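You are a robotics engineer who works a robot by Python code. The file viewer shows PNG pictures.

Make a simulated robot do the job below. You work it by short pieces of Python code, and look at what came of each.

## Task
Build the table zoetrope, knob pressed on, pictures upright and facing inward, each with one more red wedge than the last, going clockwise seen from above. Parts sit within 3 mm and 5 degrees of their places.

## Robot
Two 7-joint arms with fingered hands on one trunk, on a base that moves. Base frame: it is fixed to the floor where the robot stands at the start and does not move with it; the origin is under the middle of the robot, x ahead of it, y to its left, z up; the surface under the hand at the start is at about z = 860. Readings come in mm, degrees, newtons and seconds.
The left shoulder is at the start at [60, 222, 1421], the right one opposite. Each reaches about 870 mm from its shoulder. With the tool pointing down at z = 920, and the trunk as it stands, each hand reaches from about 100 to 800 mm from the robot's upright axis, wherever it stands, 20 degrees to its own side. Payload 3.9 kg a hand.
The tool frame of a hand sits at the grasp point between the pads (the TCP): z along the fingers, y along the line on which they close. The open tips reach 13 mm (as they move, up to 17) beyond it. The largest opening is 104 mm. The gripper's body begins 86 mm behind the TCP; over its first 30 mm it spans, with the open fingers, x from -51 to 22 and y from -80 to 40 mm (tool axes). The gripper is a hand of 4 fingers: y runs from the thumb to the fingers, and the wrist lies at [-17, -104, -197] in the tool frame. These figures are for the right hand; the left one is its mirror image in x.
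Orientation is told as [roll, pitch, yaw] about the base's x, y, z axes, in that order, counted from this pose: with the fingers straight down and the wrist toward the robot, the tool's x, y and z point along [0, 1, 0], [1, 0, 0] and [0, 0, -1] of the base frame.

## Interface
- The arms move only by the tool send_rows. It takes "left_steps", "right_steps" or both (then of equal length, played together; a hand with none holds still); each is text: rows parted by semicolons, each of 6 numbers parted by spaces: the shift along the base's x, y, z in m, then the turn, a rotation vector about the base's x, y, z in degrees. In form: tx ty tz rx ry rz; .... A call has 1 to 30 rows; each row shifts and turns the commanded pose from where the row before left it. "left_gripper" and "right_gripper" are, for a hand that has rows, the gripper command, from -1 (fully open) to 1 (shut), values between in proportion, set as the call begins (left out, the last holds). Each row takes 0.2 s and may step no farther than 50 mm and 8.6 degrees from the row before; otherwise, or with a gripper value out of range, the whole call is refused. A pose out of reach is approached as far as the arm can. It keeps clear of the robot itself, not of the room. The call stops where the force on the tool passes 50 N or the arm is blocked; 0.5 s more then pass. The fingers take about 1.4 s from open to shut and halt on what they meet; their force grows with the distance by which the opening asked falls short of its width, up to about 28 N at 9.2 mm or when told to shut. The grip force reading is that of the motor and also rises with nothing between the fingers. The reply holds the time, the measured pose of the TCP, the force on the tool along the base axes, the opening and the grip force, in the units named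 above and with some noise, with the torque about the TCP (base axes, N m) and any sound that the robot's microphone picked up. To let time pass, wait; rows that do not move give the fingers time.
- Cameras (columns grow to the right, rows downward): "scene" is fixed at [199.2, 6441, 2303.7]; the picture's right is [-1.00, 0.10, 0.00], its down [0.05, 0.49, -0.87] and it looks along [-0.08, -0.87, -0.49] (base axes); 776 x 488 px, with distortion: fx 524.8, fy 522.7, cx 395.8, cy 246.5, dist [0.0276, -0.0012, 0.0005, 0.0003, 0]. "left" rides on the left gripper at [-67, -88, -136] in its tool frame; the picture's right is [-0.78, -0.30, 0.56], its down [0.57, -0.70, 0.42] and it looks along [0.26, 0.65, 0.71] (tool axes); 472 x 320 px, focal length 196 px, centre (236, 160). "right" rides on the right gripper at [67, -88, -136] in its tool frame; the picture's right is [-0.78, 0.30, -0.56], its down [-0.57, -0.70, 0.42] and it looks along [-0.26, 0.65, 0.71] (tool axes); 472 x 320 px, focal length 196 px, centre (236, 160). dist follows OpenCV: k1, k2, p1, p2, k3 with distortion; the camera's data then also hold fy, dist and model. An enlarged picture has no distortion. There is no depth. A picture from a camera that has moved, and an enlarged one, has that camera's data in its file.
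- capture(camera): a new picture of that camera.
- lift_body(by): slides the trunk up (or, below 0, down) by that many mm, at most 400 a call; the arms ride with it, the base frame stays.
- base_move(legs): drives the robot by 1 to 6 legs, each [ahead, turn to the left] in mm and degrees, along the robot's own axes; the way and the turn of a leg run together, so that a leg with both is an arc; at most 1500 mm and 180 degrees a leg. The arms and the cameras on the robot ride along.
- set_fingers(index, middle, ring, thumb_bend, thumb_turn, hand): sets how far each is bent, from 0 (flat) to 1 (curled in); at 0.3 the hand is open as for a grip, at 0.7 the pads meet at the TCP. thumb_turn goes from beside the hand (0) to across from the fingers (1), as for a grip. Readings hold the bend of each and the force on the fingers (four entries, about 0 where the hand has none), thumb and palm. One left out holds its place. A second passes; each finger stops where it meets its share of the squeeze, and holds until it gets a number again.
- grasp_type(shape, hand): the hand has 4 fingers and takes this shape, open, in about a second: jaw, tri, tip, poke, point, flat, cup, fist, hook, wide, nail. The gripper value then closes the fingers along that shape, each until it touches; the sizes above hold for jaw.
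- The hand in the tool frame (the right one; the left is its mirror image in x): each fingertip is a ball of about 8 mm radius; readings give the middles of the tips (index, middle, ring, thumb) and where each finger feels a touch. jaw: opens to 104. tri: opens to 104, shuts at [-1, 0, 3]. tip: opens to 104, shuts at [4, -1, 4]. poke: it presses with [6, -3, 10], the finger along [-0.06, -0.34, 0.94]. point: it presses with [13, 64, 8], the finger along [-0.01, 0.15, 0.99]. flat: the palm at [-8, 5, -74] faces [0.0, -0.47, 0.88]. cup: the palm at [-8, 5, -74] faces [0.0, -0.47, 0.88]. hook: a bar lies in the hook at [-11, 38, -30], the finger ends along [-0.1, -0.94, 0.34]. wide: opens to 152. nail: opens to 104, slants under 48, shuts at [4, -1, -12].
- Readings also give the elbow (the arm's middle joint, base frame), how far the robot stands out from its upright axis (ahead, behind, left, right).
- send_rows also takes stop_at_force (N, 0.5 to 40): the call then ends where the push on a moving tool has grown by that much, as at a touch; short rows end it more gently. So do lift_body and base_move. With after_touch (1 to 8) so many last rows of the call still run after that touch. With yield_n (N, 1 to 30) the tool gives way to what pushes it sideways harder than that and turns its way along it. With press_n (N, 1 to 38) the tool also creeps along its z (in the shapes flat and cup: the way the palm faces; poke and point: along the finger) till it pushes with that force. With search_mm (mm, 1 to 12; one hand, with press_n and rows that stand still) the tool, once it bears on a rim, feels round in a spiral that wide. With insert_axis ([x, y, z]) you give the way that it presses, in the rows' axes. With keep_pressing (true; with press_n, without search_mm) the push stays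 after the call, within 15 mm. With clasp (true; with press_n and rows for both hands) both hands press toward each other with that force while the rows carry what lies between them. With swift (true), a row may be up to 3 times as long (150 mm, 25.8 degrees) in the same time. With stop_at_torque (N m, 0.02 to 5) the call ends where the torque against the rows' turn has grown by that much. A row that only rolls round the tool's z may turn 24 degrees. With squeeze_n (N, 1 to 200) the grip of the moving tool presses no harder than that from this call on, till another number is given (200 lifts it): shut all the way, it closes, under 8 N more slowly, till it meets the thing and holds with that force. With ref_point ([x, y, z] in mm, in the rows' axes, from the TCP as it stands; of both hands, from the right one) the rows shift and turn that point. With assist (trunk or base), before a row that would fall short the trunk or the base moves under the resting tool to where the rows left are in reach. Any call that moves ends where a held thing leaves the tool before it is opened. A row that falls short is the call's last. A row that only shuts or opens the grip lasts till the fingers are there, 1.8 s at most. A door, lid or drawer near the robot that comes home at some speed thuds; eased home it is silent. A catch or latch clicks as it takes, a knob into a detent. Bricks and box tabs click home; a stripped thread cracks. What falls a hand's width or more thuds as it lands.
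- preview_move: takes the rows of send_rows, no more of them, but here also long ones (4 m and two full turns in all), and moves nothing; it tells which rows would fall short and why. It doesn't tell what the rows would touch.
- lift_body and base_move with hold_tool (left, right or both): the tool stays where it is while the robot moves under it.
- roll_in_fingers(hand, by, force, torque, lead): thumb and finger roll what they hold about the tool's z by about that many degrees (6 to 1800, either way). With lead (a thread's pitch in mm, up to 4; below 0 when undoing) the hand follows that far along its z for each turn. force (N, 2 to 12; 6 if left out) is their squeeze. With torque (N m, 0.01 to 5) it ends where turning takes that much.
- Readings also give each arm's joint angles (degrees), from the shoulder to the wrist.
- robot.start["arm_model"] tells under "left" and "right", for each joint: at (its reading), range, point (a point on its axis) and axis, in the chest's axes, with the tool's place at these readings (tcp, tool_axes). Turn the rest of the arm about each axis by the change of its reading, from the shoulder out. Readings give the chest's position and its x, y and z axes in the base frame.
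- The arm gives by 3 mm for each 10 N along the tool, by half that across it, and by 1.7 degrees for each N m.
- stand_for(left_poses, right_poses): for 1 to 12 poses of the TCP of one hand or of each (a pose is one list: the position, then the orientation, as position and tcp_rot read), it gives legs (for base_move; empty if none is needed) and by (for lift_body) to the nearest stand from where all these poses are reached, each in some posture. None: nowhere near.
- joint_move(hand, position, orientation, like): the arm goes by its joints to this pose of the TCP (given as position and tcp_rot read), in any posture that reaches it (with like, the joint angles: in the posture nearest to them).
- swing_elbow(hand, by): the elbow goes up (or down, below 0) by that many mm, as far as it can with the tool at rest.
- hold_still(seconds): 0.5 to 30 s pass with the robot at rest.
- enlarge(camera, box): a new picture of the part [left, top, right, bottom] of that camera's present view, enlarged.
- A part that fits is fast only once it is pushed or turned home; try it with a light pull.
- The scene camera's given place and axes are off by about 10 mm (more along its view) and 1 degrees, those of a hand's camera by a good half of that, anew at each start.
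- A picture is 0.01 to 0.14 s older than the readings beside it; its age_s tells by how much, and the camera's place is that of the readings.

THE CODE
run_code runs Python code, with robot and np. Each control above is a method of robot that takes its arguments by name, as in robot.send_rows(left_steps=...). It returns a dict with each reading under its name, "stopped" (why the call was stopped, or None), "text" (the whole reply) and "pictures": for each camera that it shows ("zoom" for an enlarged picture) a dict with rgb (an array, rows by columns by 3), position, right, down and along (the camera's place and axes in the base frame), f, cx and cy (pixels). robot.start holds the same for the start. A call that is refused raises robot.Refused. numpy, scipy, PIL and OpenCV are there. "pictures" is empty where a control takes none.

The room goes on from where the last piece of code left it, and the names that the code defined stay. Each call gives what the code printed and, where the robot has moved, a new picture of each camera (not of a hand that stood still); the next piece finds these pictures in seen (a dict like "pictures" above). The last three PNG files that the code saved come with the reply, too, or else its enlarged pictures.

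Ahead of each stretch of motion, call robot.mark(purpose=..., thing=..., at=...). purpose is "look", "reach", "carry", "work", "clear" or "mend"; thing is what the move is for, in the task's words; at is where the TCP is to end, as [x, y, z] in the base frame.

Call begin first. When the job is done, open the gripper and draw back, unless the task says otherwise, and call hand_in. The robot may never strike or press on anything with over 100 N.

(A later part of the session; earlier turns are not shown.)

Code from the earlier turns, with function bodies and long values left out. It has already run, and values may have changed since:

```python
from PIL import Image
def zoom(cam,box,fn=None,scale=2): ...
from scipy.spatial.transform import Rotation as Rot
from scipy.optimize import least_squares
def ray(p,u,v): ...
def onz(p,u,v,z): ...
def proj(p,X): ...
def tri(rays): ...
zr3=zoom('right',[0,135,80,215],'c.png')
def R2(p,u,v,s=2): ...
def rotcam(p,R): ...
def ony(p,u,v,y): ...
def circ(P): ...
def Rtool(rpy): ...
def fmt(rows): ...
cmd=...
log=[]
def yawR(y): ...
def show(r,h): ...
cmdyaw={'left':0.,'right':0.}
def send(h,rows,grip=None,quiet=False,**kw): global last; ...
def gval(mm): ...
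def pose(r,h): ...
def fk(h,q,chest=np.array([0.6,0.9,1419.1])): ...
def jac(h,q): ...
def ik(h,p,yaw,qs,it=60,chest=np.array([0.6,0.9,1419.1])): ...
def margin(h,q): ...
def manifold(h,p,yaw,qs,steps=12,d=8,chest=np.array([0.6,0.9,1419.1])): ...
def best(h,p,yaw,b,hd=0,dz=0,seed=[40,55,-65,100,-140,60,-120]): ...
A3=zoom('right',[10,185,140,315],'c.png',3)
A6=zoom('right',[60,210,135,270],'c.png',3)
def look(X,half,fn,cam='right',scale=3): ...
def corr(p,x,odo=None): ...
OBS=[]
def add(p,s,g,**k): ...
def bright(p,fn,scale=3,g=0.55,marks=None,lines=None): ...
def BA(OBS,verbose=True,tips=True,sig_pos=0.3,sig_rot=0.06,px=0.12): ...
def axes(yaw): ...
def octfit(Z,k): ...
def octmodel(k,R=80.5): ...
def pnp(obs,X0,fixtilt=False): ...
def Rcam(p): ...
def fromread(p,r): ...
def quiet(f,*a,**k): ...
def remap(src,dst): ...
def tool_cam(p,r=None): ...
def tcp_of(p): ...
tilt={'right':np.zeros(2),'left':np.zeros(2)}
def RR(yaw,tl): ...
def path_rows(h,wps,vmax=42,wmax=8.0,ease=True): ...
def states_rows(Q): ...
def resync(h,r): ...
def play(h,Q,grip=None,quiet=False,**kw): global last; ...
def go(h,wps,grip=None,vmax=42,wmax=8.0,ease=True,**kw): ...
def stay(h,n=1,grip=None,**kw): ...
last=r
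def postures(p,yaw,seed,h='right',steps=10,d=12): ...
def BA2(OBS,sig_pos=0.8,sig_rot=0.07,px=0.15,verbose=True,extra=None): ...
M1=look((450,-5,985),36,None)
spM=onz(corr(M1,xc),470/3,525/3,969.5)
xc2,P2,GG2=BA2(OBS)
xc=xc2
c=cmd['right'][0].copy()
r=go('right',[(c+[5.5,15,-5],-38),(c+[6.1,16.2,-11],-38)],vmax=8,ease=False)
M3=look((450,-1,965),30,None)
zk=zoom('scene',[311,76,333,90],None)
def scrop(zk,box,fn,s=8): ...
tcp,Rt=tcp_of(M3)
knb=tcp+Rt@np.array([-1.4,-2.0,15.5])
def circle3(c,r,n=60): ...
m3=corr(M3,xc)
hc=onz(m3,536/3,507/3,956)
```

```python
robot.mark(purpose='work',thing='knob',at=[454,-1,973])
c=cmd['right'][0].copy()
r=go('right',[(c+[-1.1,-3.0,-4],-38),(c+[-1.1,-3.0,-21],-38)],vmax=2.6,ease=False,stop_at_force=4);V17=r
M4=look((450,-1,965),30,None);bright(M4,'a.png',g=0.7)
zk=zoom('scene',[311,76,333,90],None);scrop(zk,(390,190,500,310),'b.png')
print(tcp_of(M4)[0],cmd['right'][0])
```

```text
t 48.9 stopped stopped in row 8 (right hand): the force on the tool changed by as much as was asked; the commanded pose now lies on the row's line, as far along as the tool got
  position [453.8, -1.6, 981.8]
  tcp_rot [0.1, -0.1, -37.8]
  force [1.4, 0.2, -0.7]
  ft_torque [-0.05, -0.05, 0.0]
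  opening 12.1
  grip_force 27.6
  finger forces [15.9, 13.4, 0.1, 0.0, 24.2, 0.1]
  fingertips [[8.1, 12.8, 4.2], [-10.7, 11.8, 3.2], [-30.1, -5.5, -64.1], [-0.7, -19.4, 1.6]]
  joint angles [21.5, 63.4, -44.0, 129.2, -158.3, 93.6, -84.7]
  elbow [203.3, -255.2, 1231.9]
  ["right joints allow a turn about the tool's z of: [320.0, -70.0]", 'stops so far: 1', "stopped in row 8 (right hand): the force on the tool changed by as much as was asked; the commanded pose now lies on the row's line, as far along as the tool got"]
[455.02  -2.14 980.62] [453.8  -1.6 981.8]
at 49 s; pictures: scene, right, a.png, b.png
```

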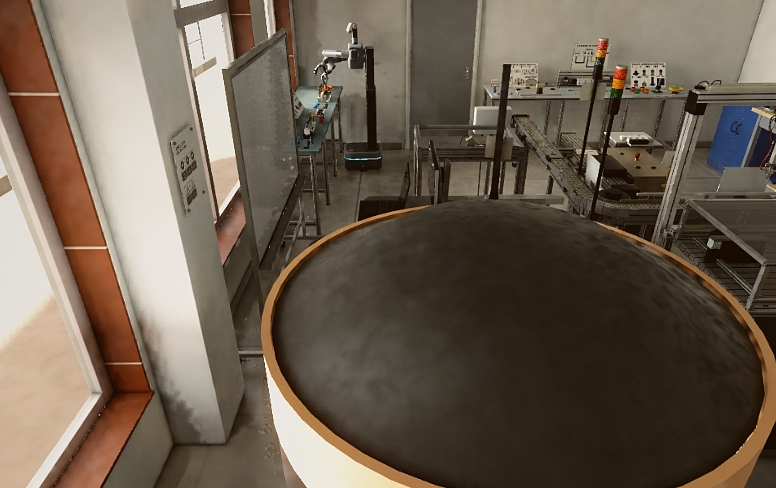

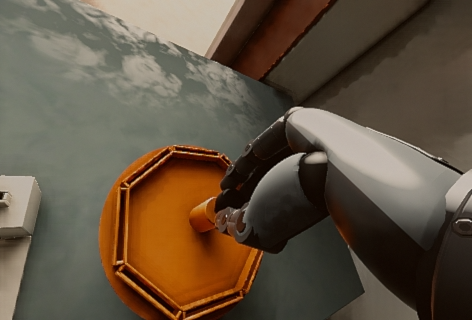

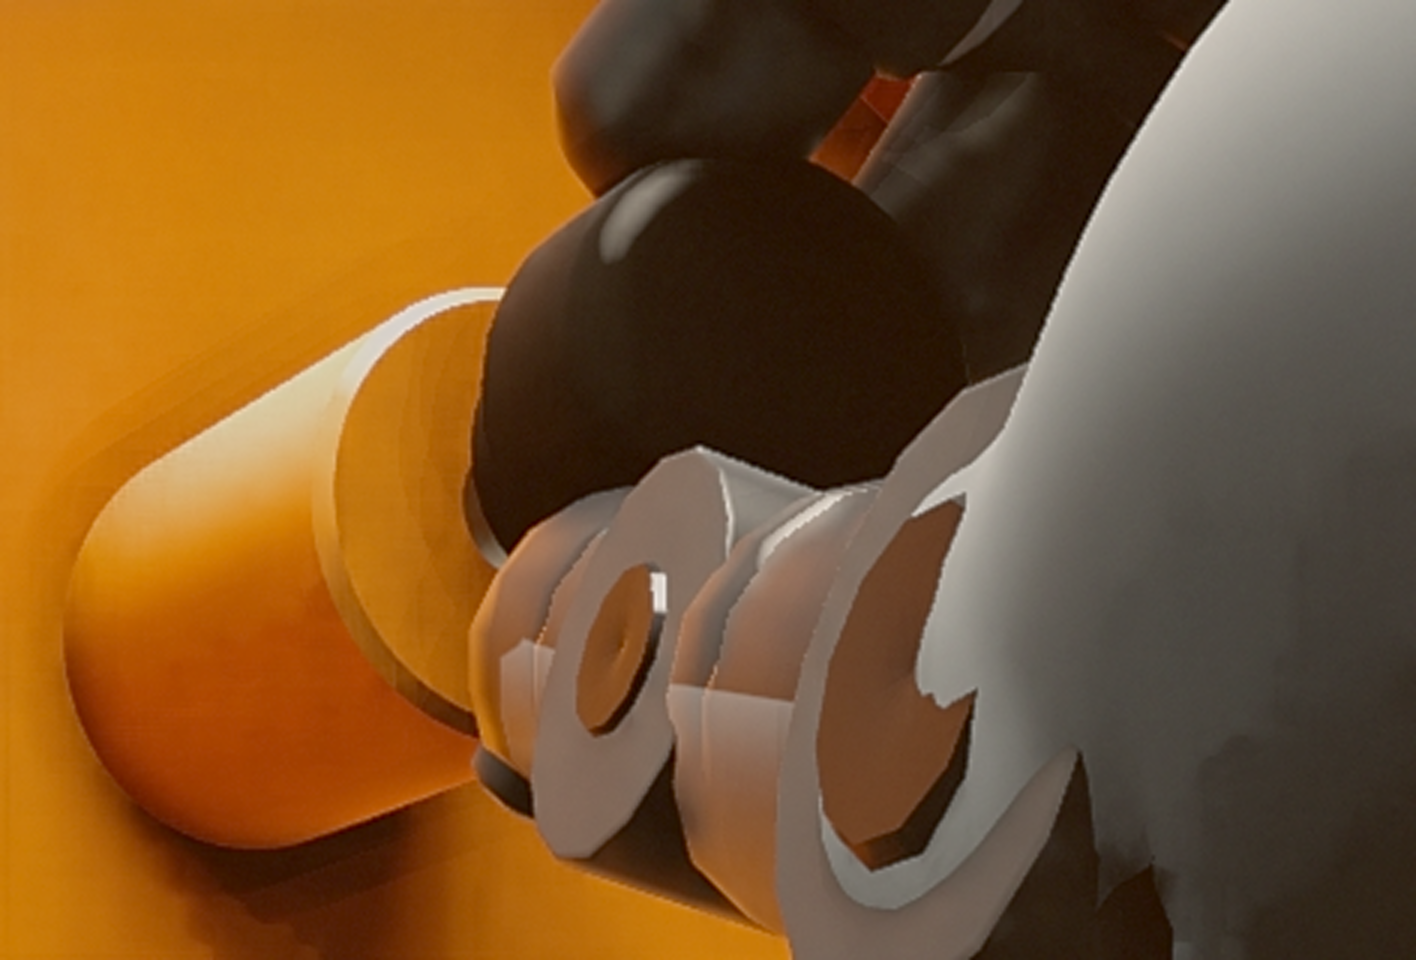

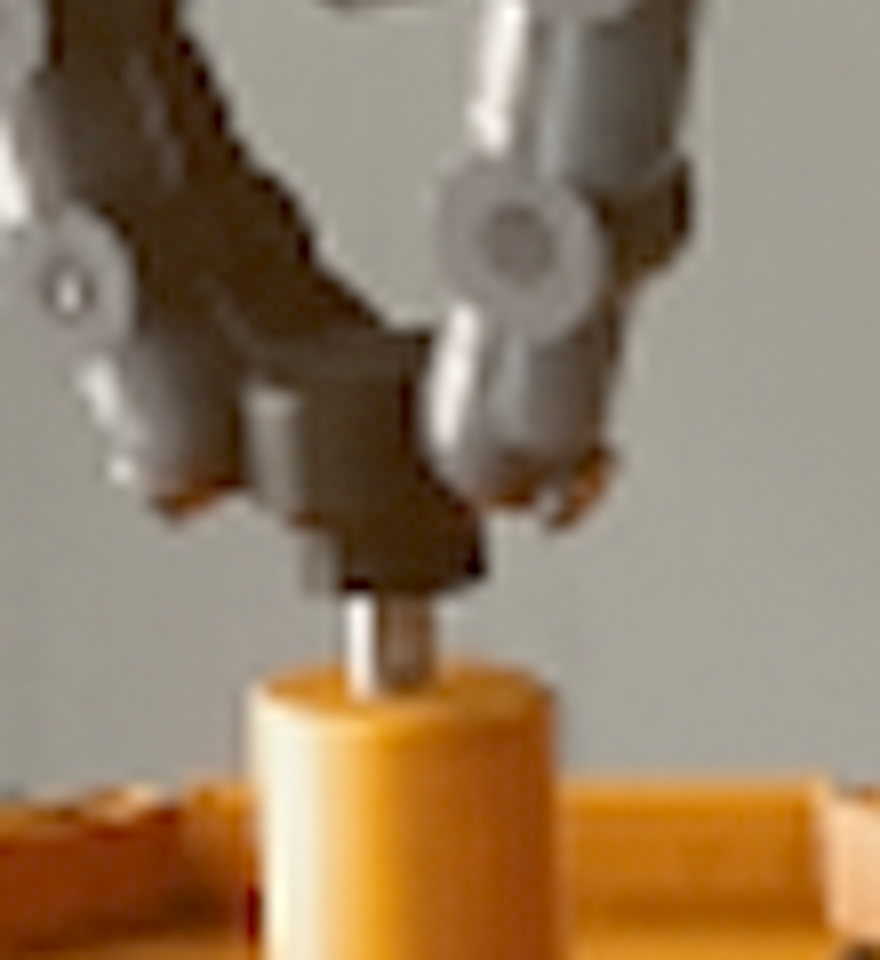

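```python
r=stay('right',10,press_n=20);V18=r;print(r.get('right_touch'))
M4=look((450,-1,965),30,None);bright(M4,'a.png',g=0.7)
zk=zoom('scene',[311,76,333,90],None);scrop(zk,(390,190,500,310),'b.png')
print(tcp_of(M4)[0],cmd['right'][0])
```

```text
t 51.0 stopped None
  position [453.6, -3.4, 971.0]
  tcp_rot [0.2, -0.5, -37.9]
  force [0.3, -2.7, 19.0]
  ft_torque [0.0, 0.01, -0.03]
  opening 12.5
  grip_force 28.5
  finger forces [18.5, 18.1, 0.0, 0.1, 29.7, 0.1]
  fingertips [[8.1, 12.8, 4.2], [-10.7, 11.8, 3.2], [-30.1, -5.5, -64.1], [-0.7, -19.4, 1.6]]
  joint angles [21.2, 62.8, -45.2, 128.0, -160.1, 92.3, -84.1]
  elbow [202.2, -252.0, 1230.5]
  ["right joints allow a turn about the tool's z of: [290.0, -70.0]", 'heard: snap', 'stops so far: 1']
[[5.1, 8.7, 4.9], [-8.4, 8.7, 3.2], None, [-2.0, -14.0, 3.2]]
[454.55  -1.51 971.51] [453.6  -3.4 971. ]
at 51 s; pictures: scene, right, a.png, b.png
```

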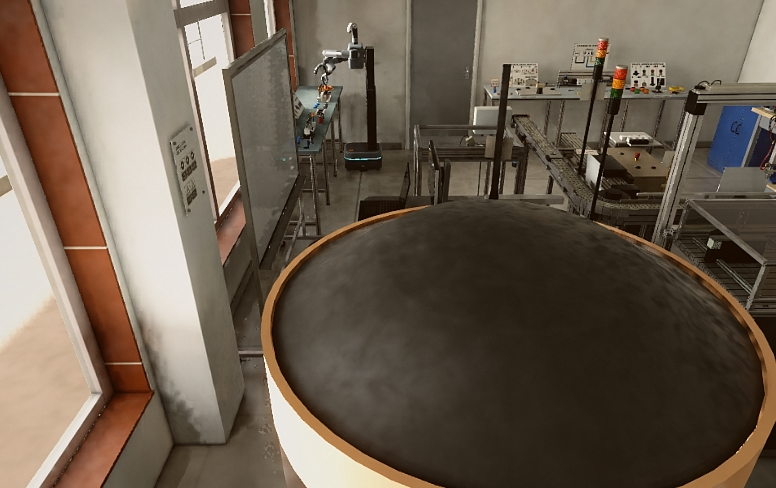

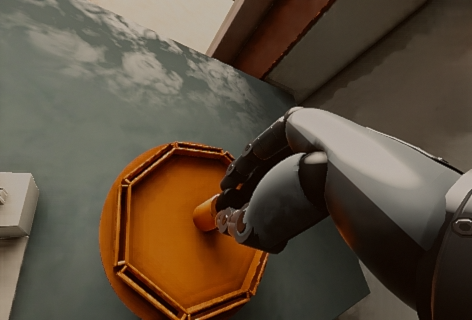

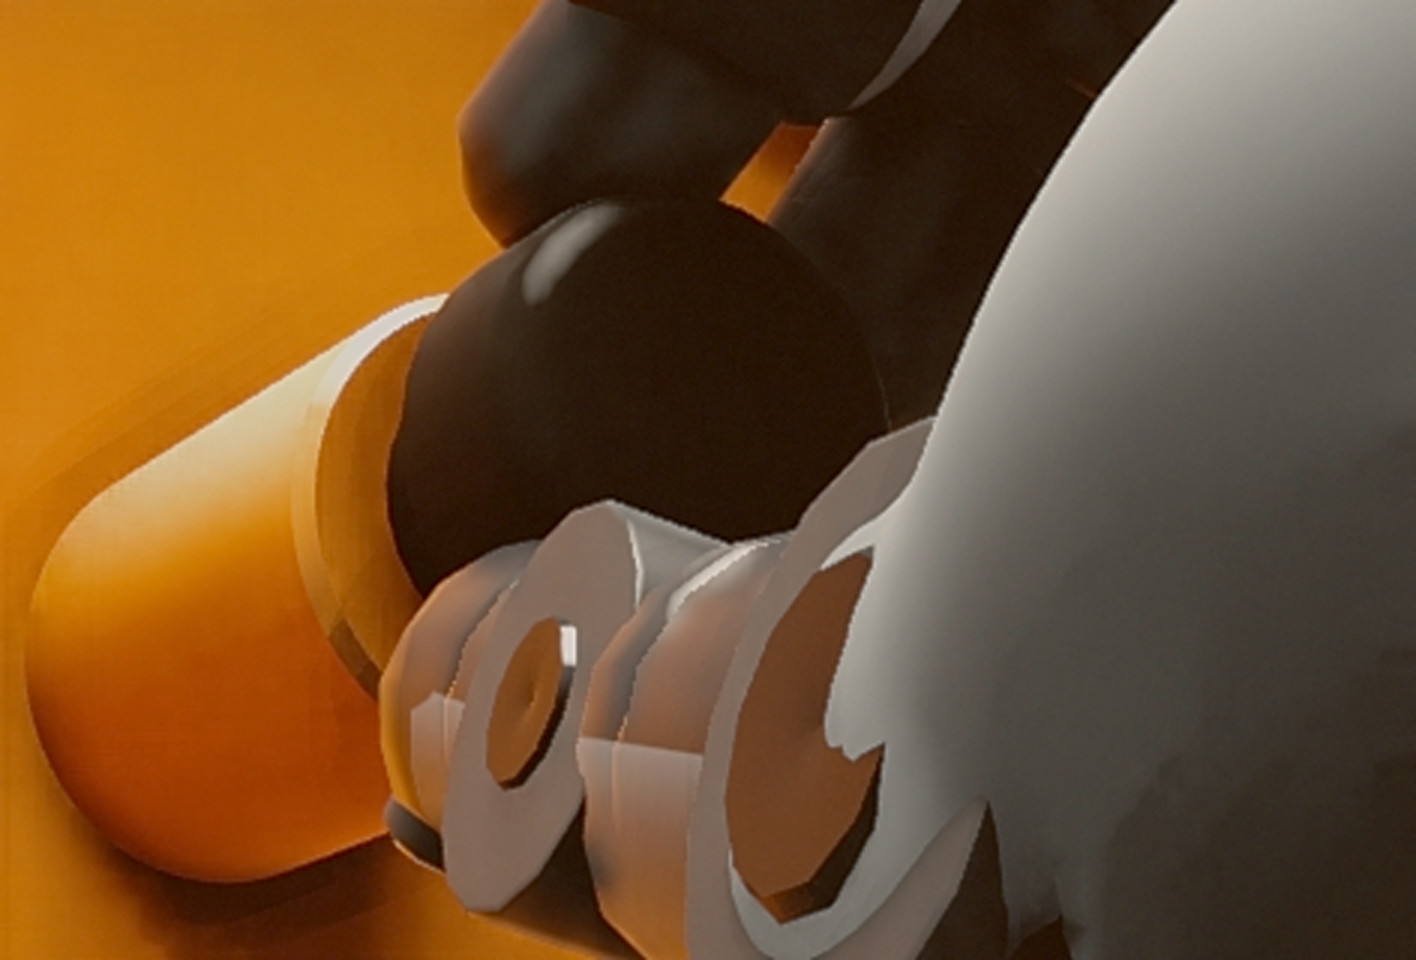

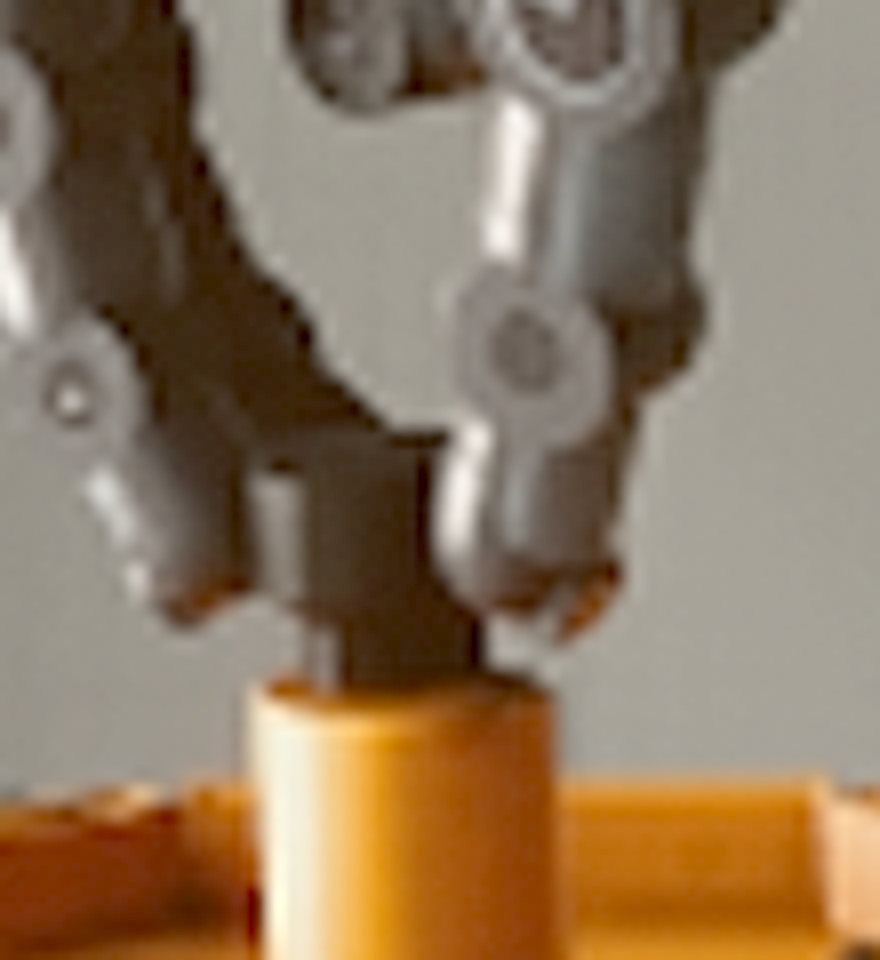

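```python
c=cmd['right'][0].copy()
r=go('right',[(c+[0,0,6],cmdyaw['right'])],vmax=3,ease=False,quiet=True);print(r['right_position'],r['right_force'])
c=cmd['right'][0].copy()
r=go('right',[(c+[0,0,5],cmdyaw['right'])],vmax=1,ease=False,stop_at_force=6);V19=r
zk=zoom('scene',[311,76,333,90],None);scrop(zk,(390,190,500,310),'b.png')
```

```text
[453.9, -2.3, 971.7] [0.7, -2.5, 5.4]
t 53.1 stopped None
  position [453.6, -2.3, 972.2]
  tcp_rot [0.0, -0.1, -37.8]
  force [2.4, -1.5, -1.5]
  ft_torque [-0.04, -0.12, -0.03]
  opening 12.0
  grip_force 27.8
  finger forces [17.3, 14.7, 0.0, 0.1, 23.6, 0.0]
  fingertips [[8.1, 12.8, 4.2], [-10.7, 11.8, 3.2], [-30.1, -5.5, -64.1], [-0.7, -19.4, 1.6]]
  joint angles [21.4, 63.1, -45.2, 128.4, -159.5, 92.8, -84.0]
  elbow [205.1, -254.7, 1229.4]
  ["right joints allow a turn about the tool's z of: [320.0, -70.0]", 'stops so far: 1']
at 53 s; pictures: scene, b.png
```

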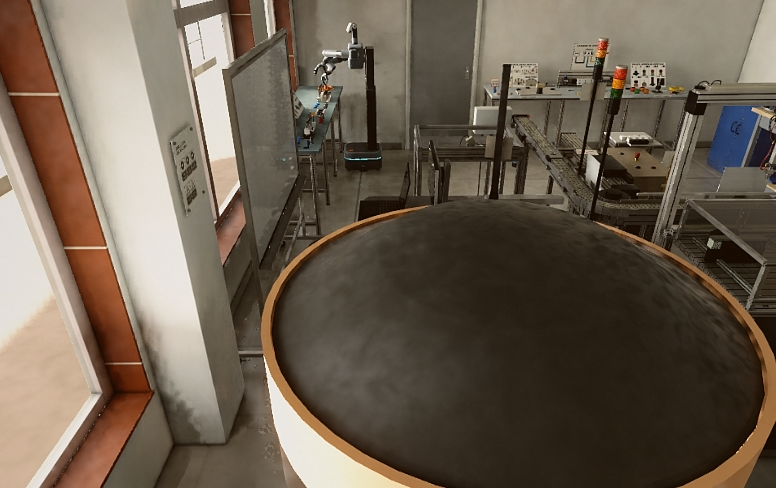

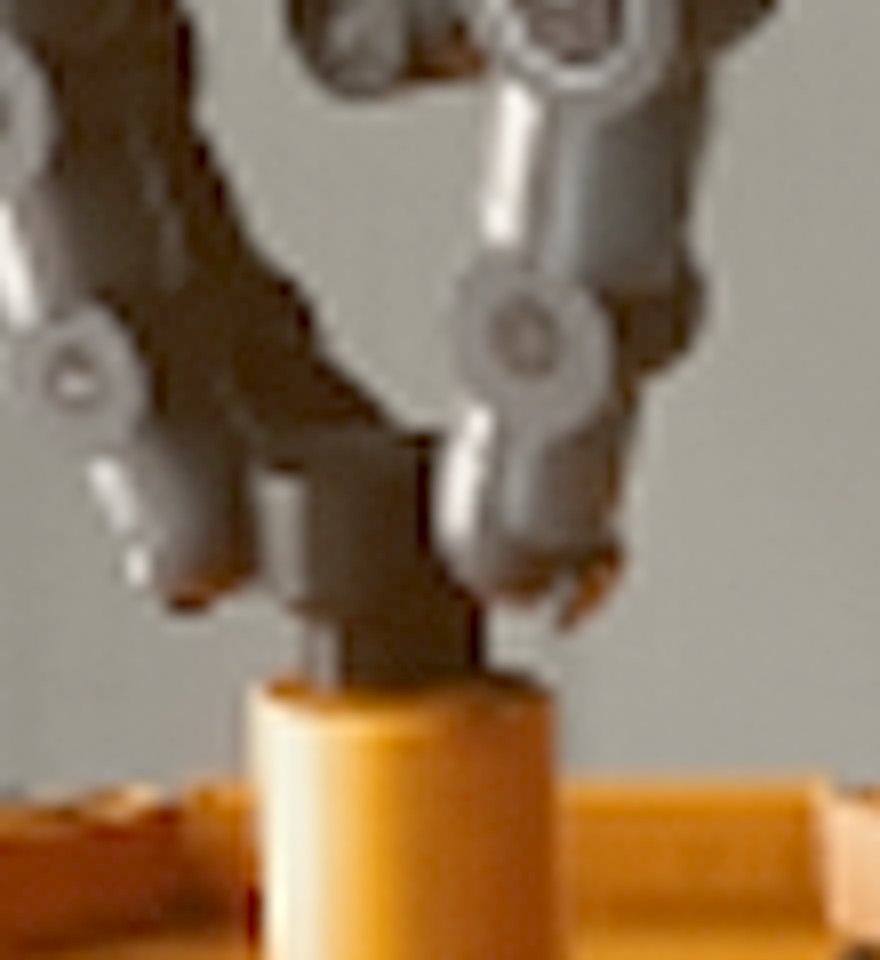

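```python
c=cmd['right'][0].copy()
r=go('right',[(c+[0,0,2],cmdyaw['right'])],vmax=1,ease=False);V19=r
zk=zoom('scene',[311,76,333,90],None);scrop(zk,(390,190,500,310),'b.png')
```

```text
t 53.9 stopped None
  position [454.5, -4.2, 972.5]
  tcp_rot [0.1, 0.0, -37.9]
  force [1.3, -2.0, -6.7]
  ft_torque [-0.02, -0.1, -0.03]
  opening 11.5
  grip_force 27.9
  finger forces [15.9, 15.3, 0.0, 0.1, 23.3, 0.0]
  fingertips [[8.1, 12.8, 4.2], [-11.2, 13.1, 3.7], [-30.1, -5.5, -64.1], [-0.7, -19.4, 1.6]]
  joint angles [21.6, 63.1, -45.2, 128.4, -159.3, 92.9, -84.1]
  elbow [205.1, -254.7, 1229.4]
  ["right joints allow a turn about the tool's z of: [320.0, -70.0]", 'stops so far: 1']
at 54 s; pictures: scene, b.png
```

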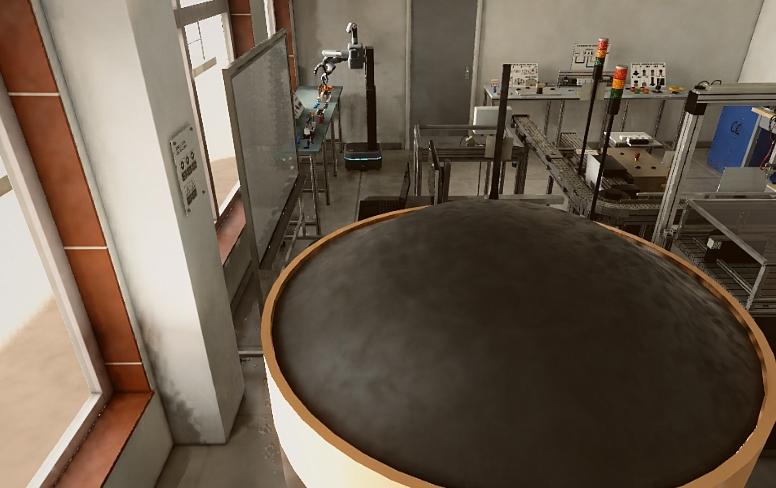

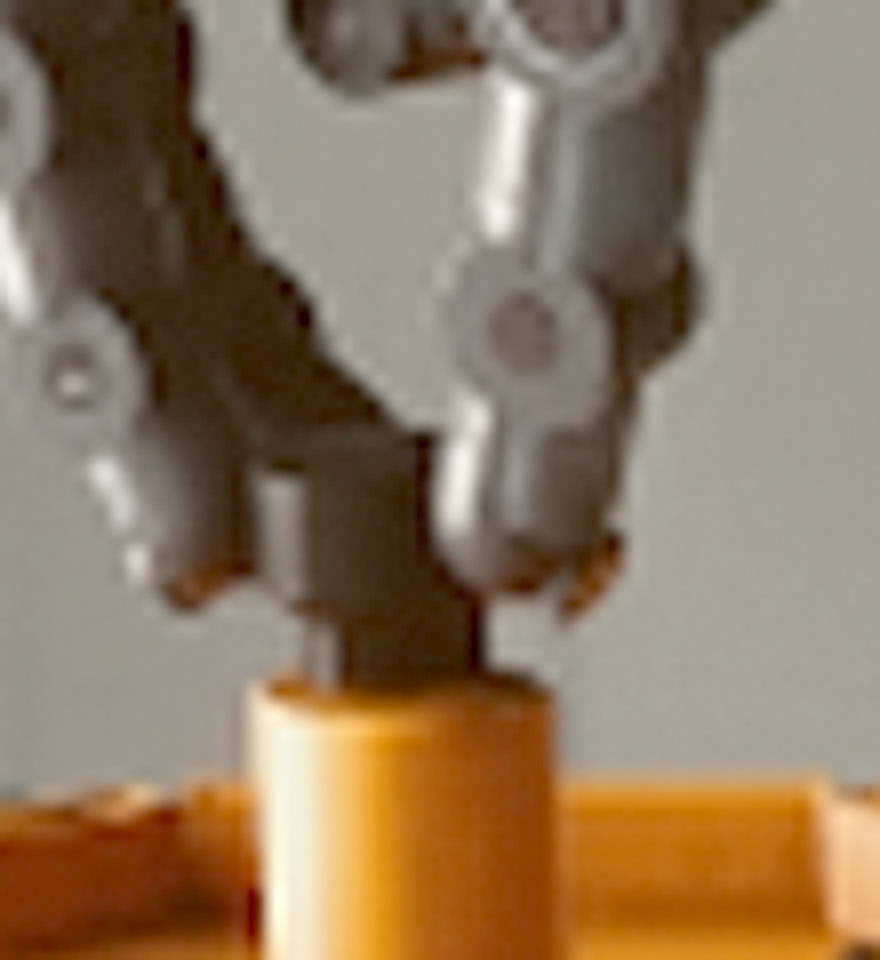

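```python
a6=corr(A6,xc+GG2[1]);a3=corr(A3,xc+GG2[1])
for z in(1003,1005):
    c6=np.array([onz(a6,u/3,v/3,z) for u,v in[(457,182),(1017,498),(423,218),(988,535)]]);print(c6,c6.mean(0),np.linalg.norm(c6[0]-c6[1]),np.linalg.norm(c6[0]-c6[2]))
c1=np.array([onz(a3,u/3,v/3,1004) for u,v in[(187,34),(483,201),(166,52),(468,219)]]);print('c1',c1,c1.mean(0))
c4=np.array([onz(a3,u/3,v/3,962) for u,v in[(190,743),(495,881),(169,765),(478,900)]]);print('c4',c4,c4.mean(0))
print(tri([ray(a6,1017/3,498/3),ray(corr(zr3,xc,np.array([-0.8,2.1,0.001])),30/2,110/2)]))
def go2(wr,wl,grip=None,vmax=42,settle=0,**kw):
    global last
    _,Q=path_rows('right',wr,vmax)
    Q=np.vstack([Q]+[Q[-1:]]*settle);n=len(Q)-1
    S0=np.r_[cmd['left'][0],cmdyaw['left'],tilt['left']];S1=np.r_[np.array(wl[0],float),wl[1],0,0]
    t=np.linspace(0,1,n+1);t=t*t*(3-2*t);QL=S0+t[:,None]*(S1-S0)
    a=dict(right_steps=fmt(states_rows(Q)),left_steps=fmt(states_rows(QL)))
    if kw.pop('preview',False): print(robot.preview_move(**a)['text']);return
    if grip is not None: a['right_gripper']=float(grip)
    r=robot.send_rows(**a,**kw);last=r;log.append(r)
    for h,q in(('right',Q),('left',QL)):
        cmd[h][0]=q[-1,:3].copy();cmdyaw[h]=q[-1,3];tilt[h]=q[-1,4:].copy()
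        if r['stopped']: resync(h,r)
    show(r,'right');print(r['left_position'],r['left_elbow']);return r
print(cmd,cmdyaw,tilt)
go2([((454,-2,1010),-38),((470,120,1062),-18),((492,254,1055),-4.5),((492,254,995),-4.5)],((420,670,1190),20),preview=True)
```

```text
[[ 495.36  202.35 1003.  ]
 [ 490.66  146.91 1003.  ]
 [ 491.76  202.6  1003.  ]
 [ 487.03  147.24 1003.  ]] [ 491.2   174.78 1003.  ] 55.63509888809911 3.6065865106382105
[[ 495.04  202.12 1005.  ]
 [ 490.37  146.99 1005.  ]
 [ 491.46  202.37 1005.  ]
 [ 486.75  147.32 1005.  ]] [ 490.9  174.7 1005. ] 55.32720399481397 3.5866269960330115
c1 [[ 501.82  281.57 1004.  ]
 [ 497.15  226.39 1004.  ]
 [ 497.89  281.57 1004.  ]
 [ 493.46  226.19 1004.  ]] [ 497.58  253.93 1004.  ]
c4 [[410.48 209.41 962.  ]
 [405.66 153.95 962.  ]
 [407.01 209.71 962.  ]
 [402.59 154.52 962.  ]] [406.44 181.9  962.  ]
(array([ 490.21,  147.02, 1005.24]), [np.float64(0.12481651045889505), np.float64(0.12481651045898004)])
{'left': [array([ 473.2,  473.6, 1167.6]), Rotation.from_matrix(array([[ 1.,  0.,  0.],
                            [ 0.,  1., -0.],
                            [ 0.,  0.,  1.]]))], 'right': [array([453.6,  -3.4, 984. ]), Rotation.from_matrix(array([[1., 0., 0.],
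                            [0., 1., 0.],
                            [0., 0., 1.]]))]} {'left': -1.3, 'right': np.float64(-37.9)} {'right': array([-0.15, -0.52]), 'left': array([0., 0.])}
every row is in reach
left fingertips at the last pose, as now bent (base frame): [[479.0, 678.0, 1188.0], [472.0, 700.0, 1187.0], [464.0, 722.0, 1191.0], [363.0, 648.0, 1190.0]]
right fingertips at the last pose, as now bent (base frame): [[505.0, 263.0, 982.0], [504.0, 244.0, 983.0], [485.0, 227.0, 1051.0], [473.0, 256.0, 985.0]]
at 54 s; pictures: scene
```

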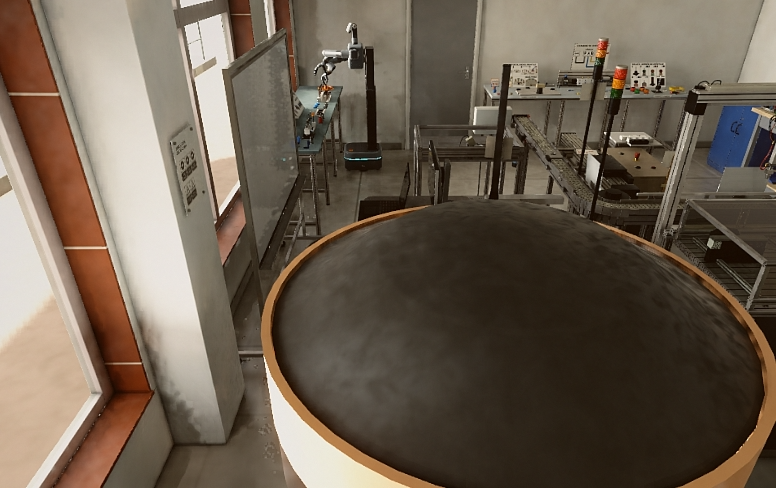

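```python
robot.mark(purpose='clear',thing='knob',at=[454,-2,1010])
c=cmd['right'][0].copy()
r=go('right',[(c+[0,0,-2.5],cmdyaw['right'])],vmax=0.7,ease=False,grip=gval(42),squeeze_n=12)
resync('right',r)
robot.mark(purpose='reach',thing='card with 1 wedge',at=[497,254,995])
c=cmd['right'][0].copy()
r=go2([(c+[0,0,30],-38),((468,90,1055),-22,(0,0)),((490,200,1058),-8),((497,254,1040),-4.7)],((420,670,1190),20),vmax=36,settle=2);V20=r
N1=look((497,254,965),55,'a.png')
print(tcp_of(N1)[0],cmd['right'][0])
```

```text
t 56.9 stopped None
  position [453.4, -1.8, 971.8]
  tcp_rot [0.0, -0.1, -37.9]
  force [0.3, 0.1, -0.2]
  ft_torque [0.02, 0.01, -0.01]
  opening 41.0
  grip_force 0.0
  finger forces [0.1, 0.0, 0.0, 0.0, 0.0, 0.0]
  fingertips [[9.3, 29.2, 4.1], [-11.1, 29.5, 4.3], [-30.2, -7.3, -53.4], [0.1, -30.2, 3.5]]
  joint angles [21.5, 63.2, -45.4, 128.6, -159.5, 92.8, -83.8]
  elbow [203.6, -251.9, 1228.3]
  ["right joints allow a turn about the tool's z of: [320.0, -70.0]", 'stops so far: 1']
t 59.9 stopped None
  position [496.3, 255.8, 1041.7]
  tcp_rot [0.0, 0.4, -4.6]
  force [1.3, -1.2, 0.6]
  ft_torque [-0.02, 0.02, 0.01]
  opening 41.0
  grip_force 0.2
  finger forces [0.0, 0.0, 0.1, 0.1, 0.1, 0.0]
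  fingertips [[9.3, 29.2, 4.1], [-11.1, 29.5, 4.3], [-30.2, -7.3, -53.4], [0.1, -30.2, 3.5]]
  joint angles [61.4, 32.2, -67.4, 109.7, -147.9, 92.5, -93.9]
  elbow [376.3, -97.4, 1260.3]
  ["left joints allow a turn about the tool's z of: [10.0, -330.0]", "right joints allow a turn about the tool's z of: [290.0, -60.0]", 'stops so far: 1']
[419.8, 669.1, 1190.5] [-13.7, 696.2, 1300.7]
[ 496.07  256.41 1040.71] [ 497.  254. 1040.]
at 60 s; pictures: scene, right, left, a.png
```

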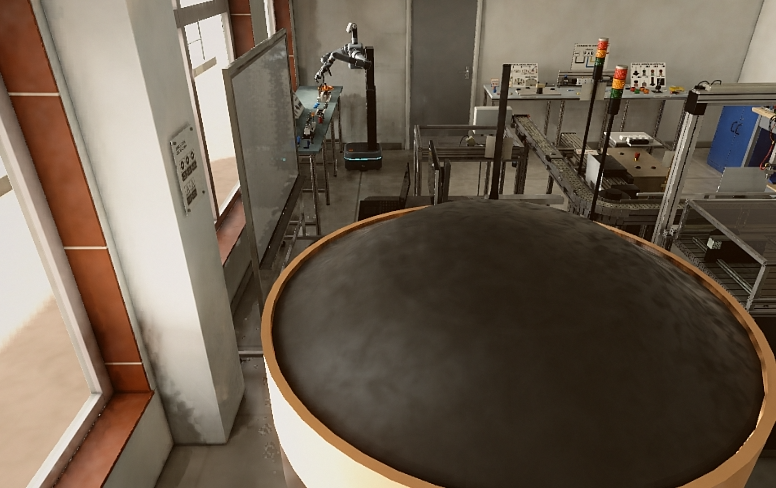

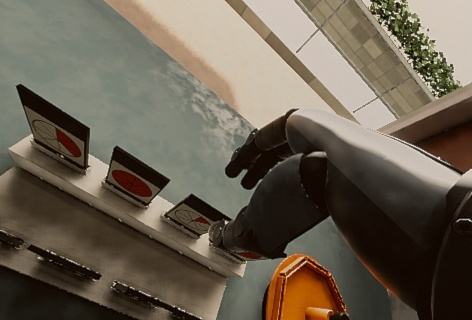

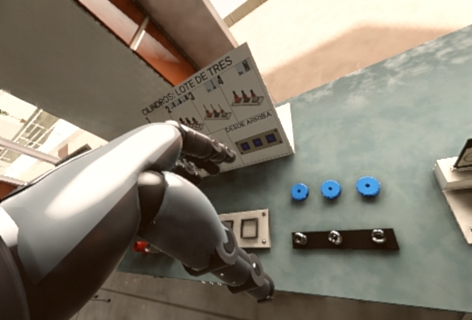

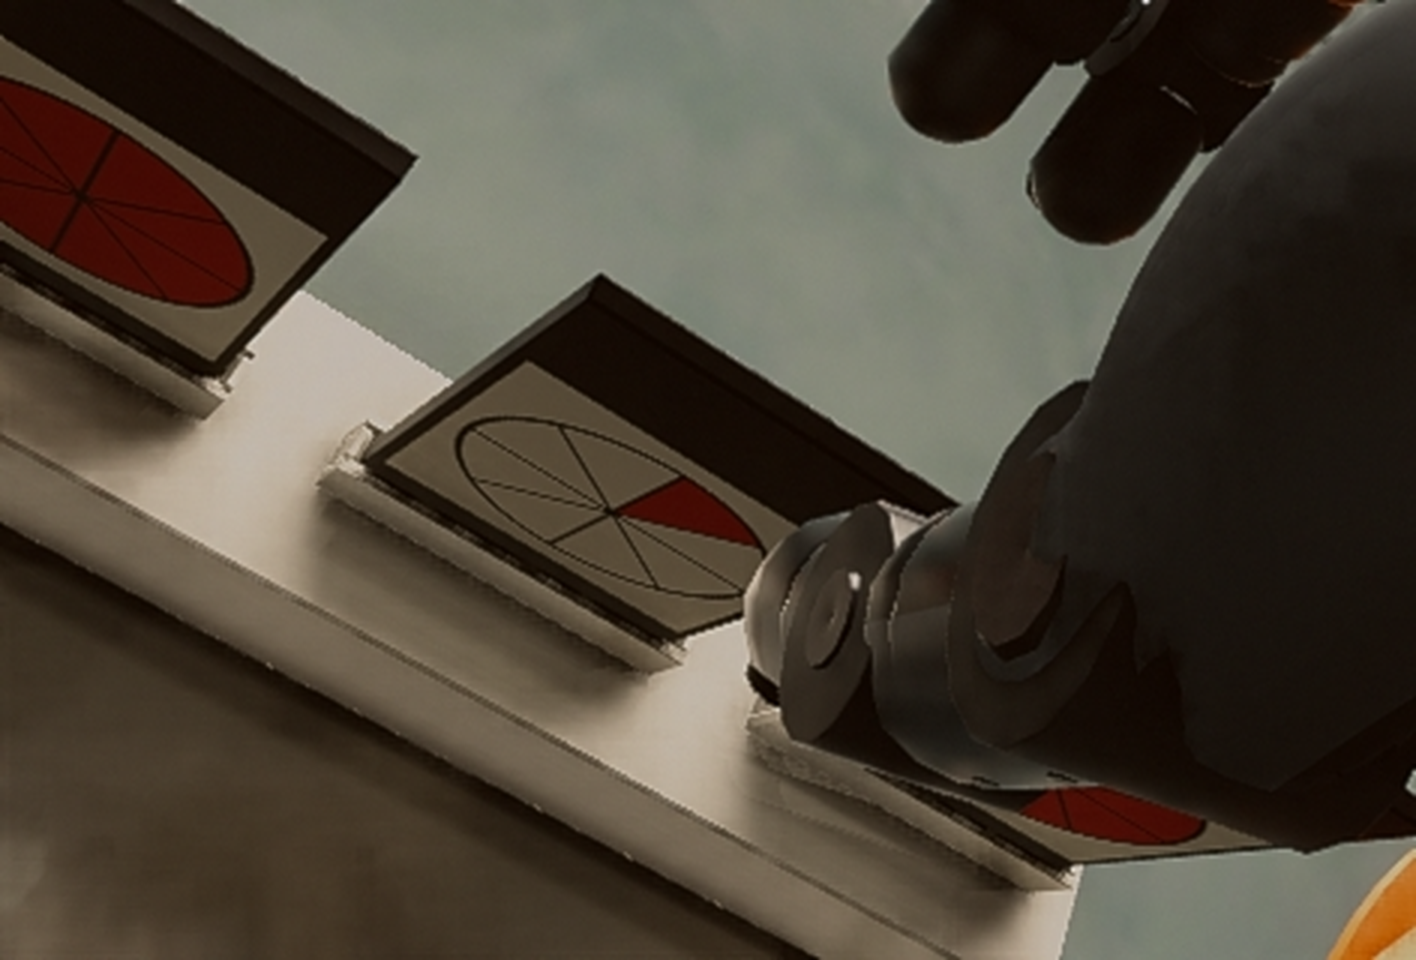

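```python
N2=zoom('right',[92,142,184,212],None);bright(N2,'a.png',g=0.7)
N3=zoom('right',[5,78,105,180],None);bright(N3,'b.png',g=0.7)
N4=zoom('right',[0,215,155,320],None);bright(N4,'c.png',g=0.7)
```

```text
at 60 s; pictures: a.png, b.png, c.png
```

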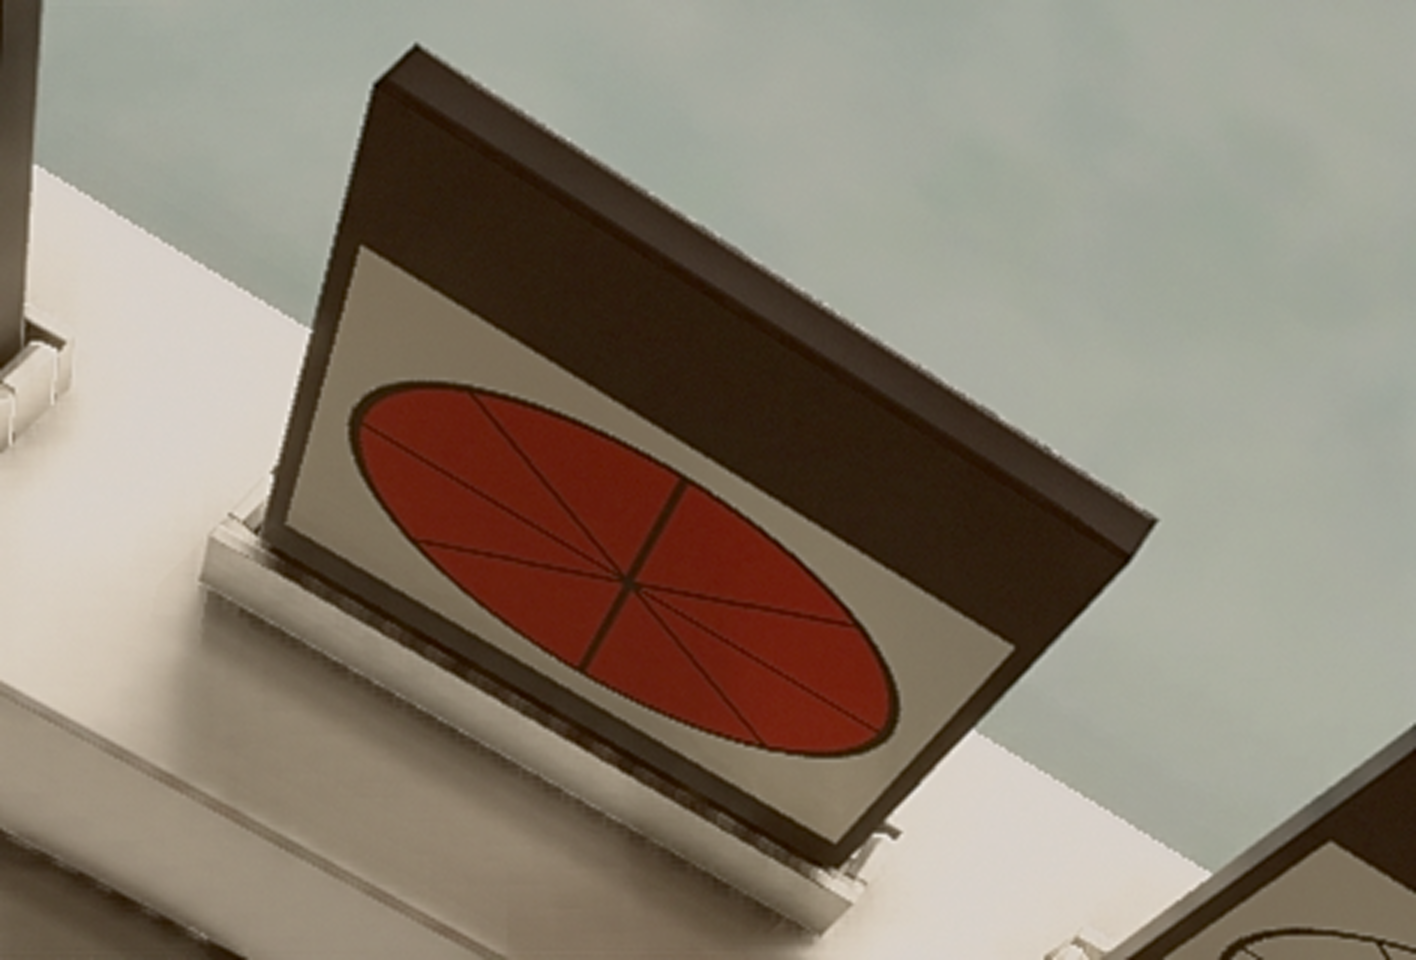

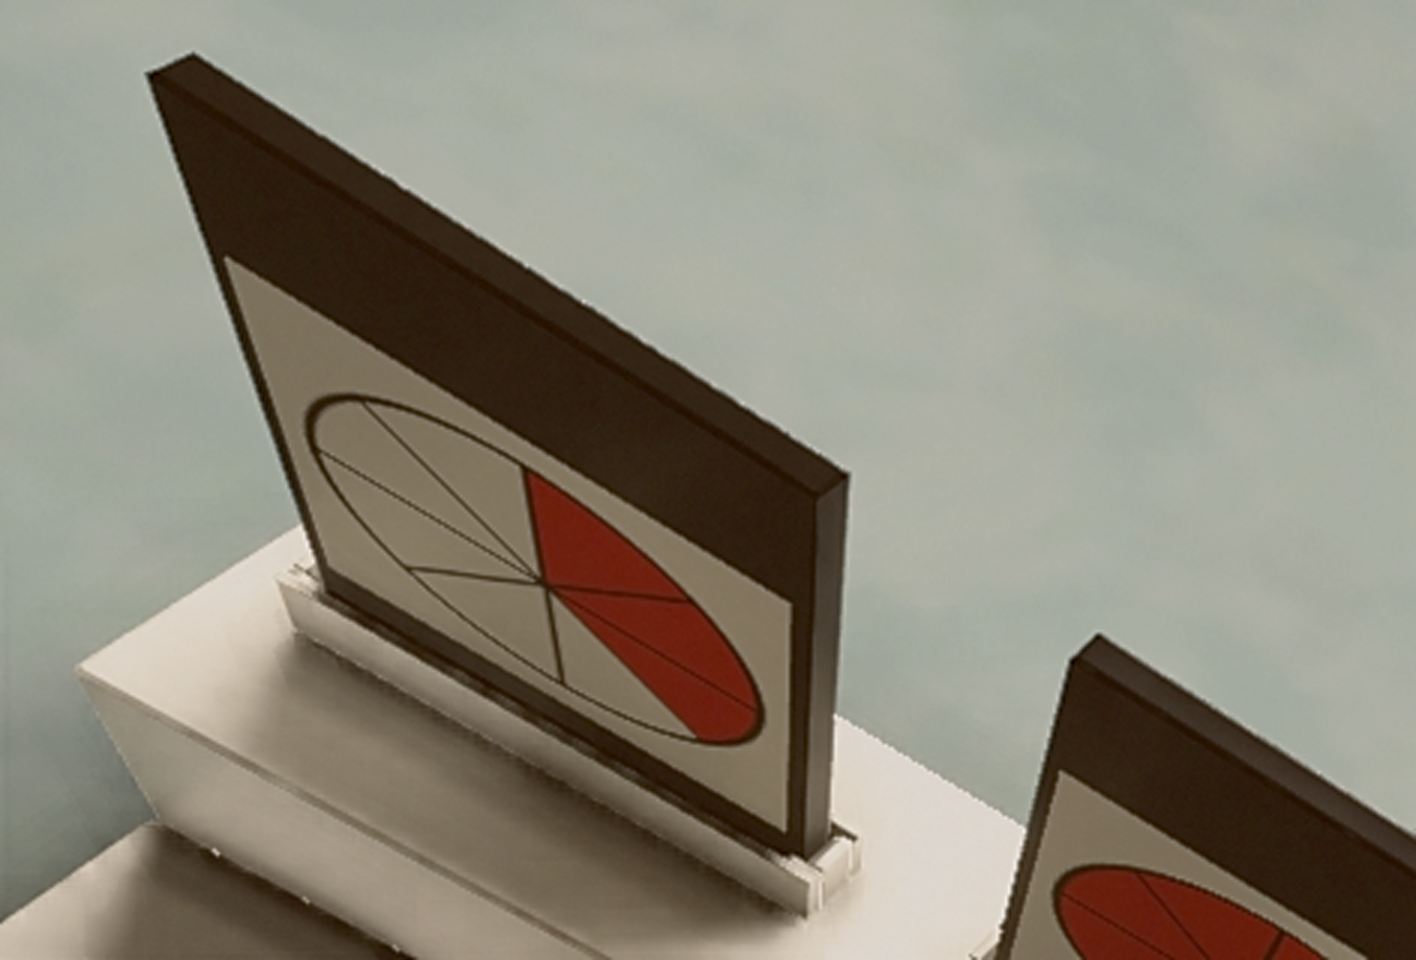

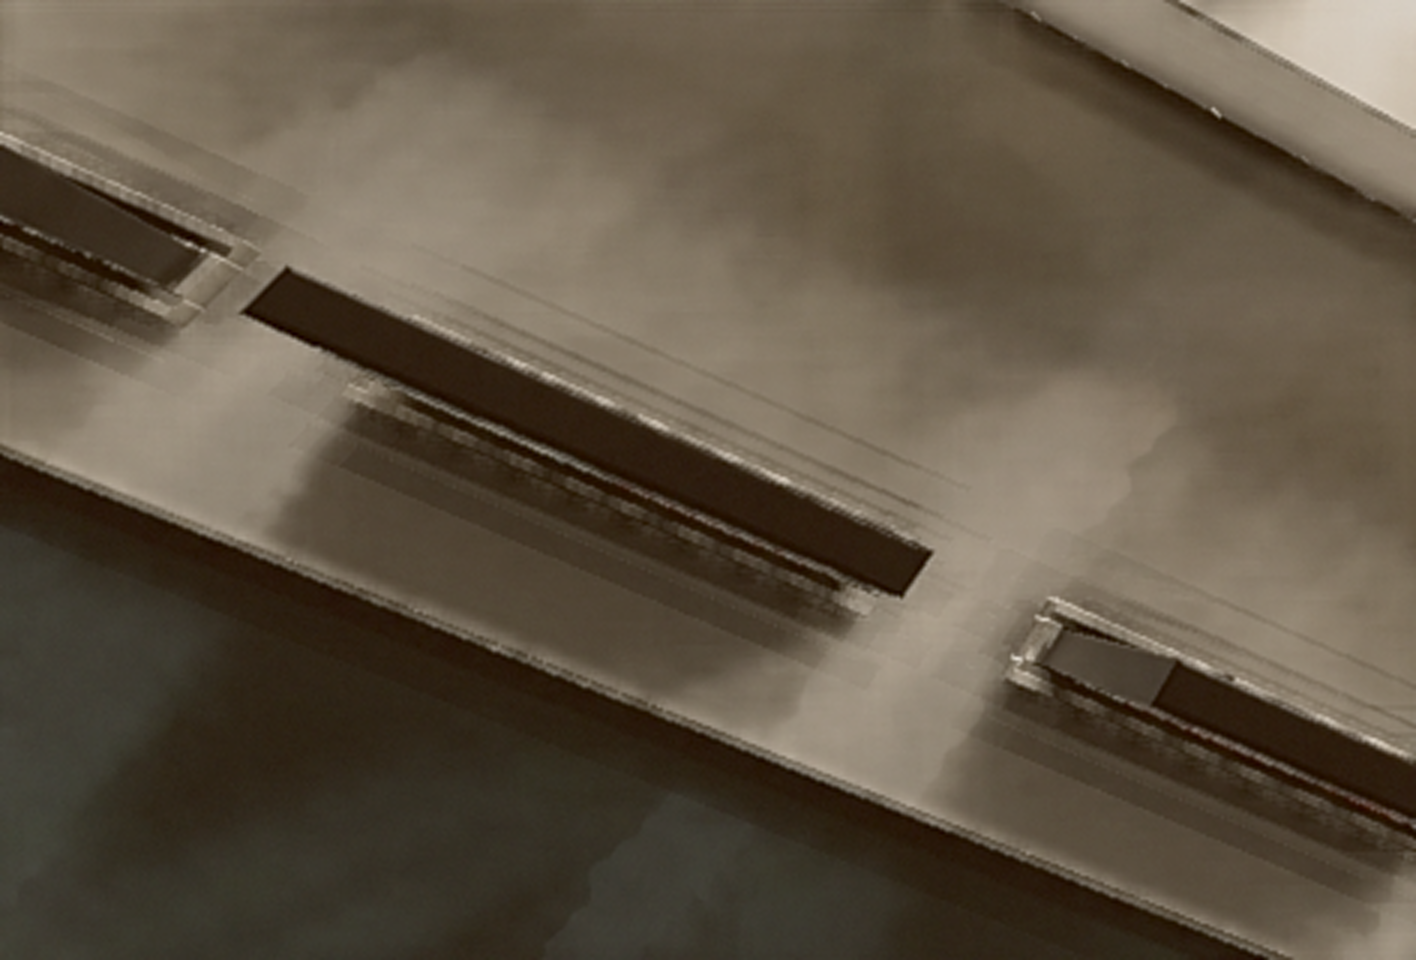

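```python
# card frame: origin top centre; X = away from picture side (outward), Y = left seen from the front, Z up
def cardpts(D):
    W,T,pw,h1,h2,hc,rc=D
    return dict(tbl=[T/2,W/2,0],tfl=[-T/2,W/2,0],tbr=[T/2,-W/2,0],tfr=[-T/2,-W/2,0],
      pTL=[-T/2,pw/2,-h1],pTR=[-T/2,-pw/2,-h1],pBR=[-T/2,-pw/2,-h2],pBL=[-T/2,pw/2,-h2],c=[-T/2,0,-hc],
      ct=[-T/2,0,-hc+rc],cb=[-T/2,0,-hc-rc],cl=[-T/2,rc,-hc],cr=[-T/2,-rc,-hc])
o8=dict(tbl=(416,44),tfl=(375,86),tbr=(1158,520),tfr=(1131,559),pTL=(361,244),pTR=(1016,648),pBR=(835,843),pBL=(285,524),c=(630,583),ct=(686,480),cb=(583,670),cl=(358,424),cr=(882,738))
o3=dict(tbl=(195,53),tfl=(147,75),tbr=(850,474),tfr=(818,497),pTL=(225,255),pTR=(792,603),pBR=(785,833),pBL=(327,566),c=(546,584),ct=(525,466),cb=(562,684),cl=(315,449),cr=(760,711))
o1=dict(tbl=(602,273),pTL=(527,361),pBL=(383,463),c=(613,512),ct=(682,476),cb=(550,544))
def Rp(v): return Rot.from_rotvec(np.radians([v[3],v[4],0])).as_matrix()@yawR(v[5]).as_matrix()
sets=[(corr(N2,xc),o8),(corr(N3,xc),o3),(corr(N1,xc),o1)]
def res(v):
    M=cardpts(v[:7]);out=[]
    for i,(p,o) in enumerate(sets):
        w=v[7+6*i:13+6*i]
        for k,uv in o.items(): out+=list((proj(p,Rp(w)@M[k]+w[:3])[0]-np.array(uv)/3)*196/p['f']/0.1)
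        out+=[w[3]/1.0,w[4]/1.0,(w[2]-1005)/0.3,(w[5]+4.7)/0.5]
    return np.array(out)
v0=np.r_[55.3,3.6,52,22,75,48,23,504,333,1005,0,0,-4.7,510,412,1005,0,0,-4.7,497,254,1005,0,0,-4.7]
s=least_squares(res,v0);print(s.x[:7]);print(s.x[7:].reshape(3,6));print(np.abs(s.fun).max(),s.cost)
CD=s.x[:7]
n4=corr(N4,xc)
for z in(962,964):
    c2=np.array([onz(n4,u/3,v/3,z) for u,v in[(289,266),(933,552),(243,313),(904,598)]]);print(c2.mean(0),np.linalg.norm(c2[0]-c2[1]),np.linalg.norm(c2[2]-c2[3]),np.linalg.norm(c2[0]-c2[2]))
```

```text
[54.99  3.77 51.48 21.58 77.13 49.43 22.54]
[[ 503.66  334.84 1005.1     0.03    0.18   -4.85]
 [ 510.68  413.61 1004.86    0.28    0.26   -4.72]
 [ 497.06  256.2  1005.04   -0.03    0.31   -4.63]]
2.8052368097705127 32.173025761606894
[420.2  342.25 962.  ] 55.86781324908167 56.00802469144158 3.8803369007582584
[420.16 342.11 964.  ] 55.356856477373384 55.49578557160153 3.844848051264293
at 60 s; pictures: none, as the robot has not moved
```

```python
ex,ey=axes(-4.7)
d=np.array([497.06,256.2,1005])+1.0*ex+0.5*ey+[0,0,-10.5]-tcp_of(N1)[0];print(d)
c=cmd['right'][0].copy()
r=go('right',[(c+[d[0],d[1],-15],-4.7),(c+d,-4.7)],vmax=12,grip=gval(30),quiet=True);print(r['right_position'],r['right_force'],r['stopped'])
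O1=zoom('right',[160,160,285,245],None);bright(O1,'a.png',g=0.7);print(tcp_of(O1)[0],cmd['right'][0])
```

```text
[  1.57   0.75 -46.21]
[498.8, 254.2, 993.7] [-0.6, -0.4, 0.3] None
[498.7  255.06 994.38] [498.57 254.75 993.79]
at 61 s; pictures: scene, right, a.png
```

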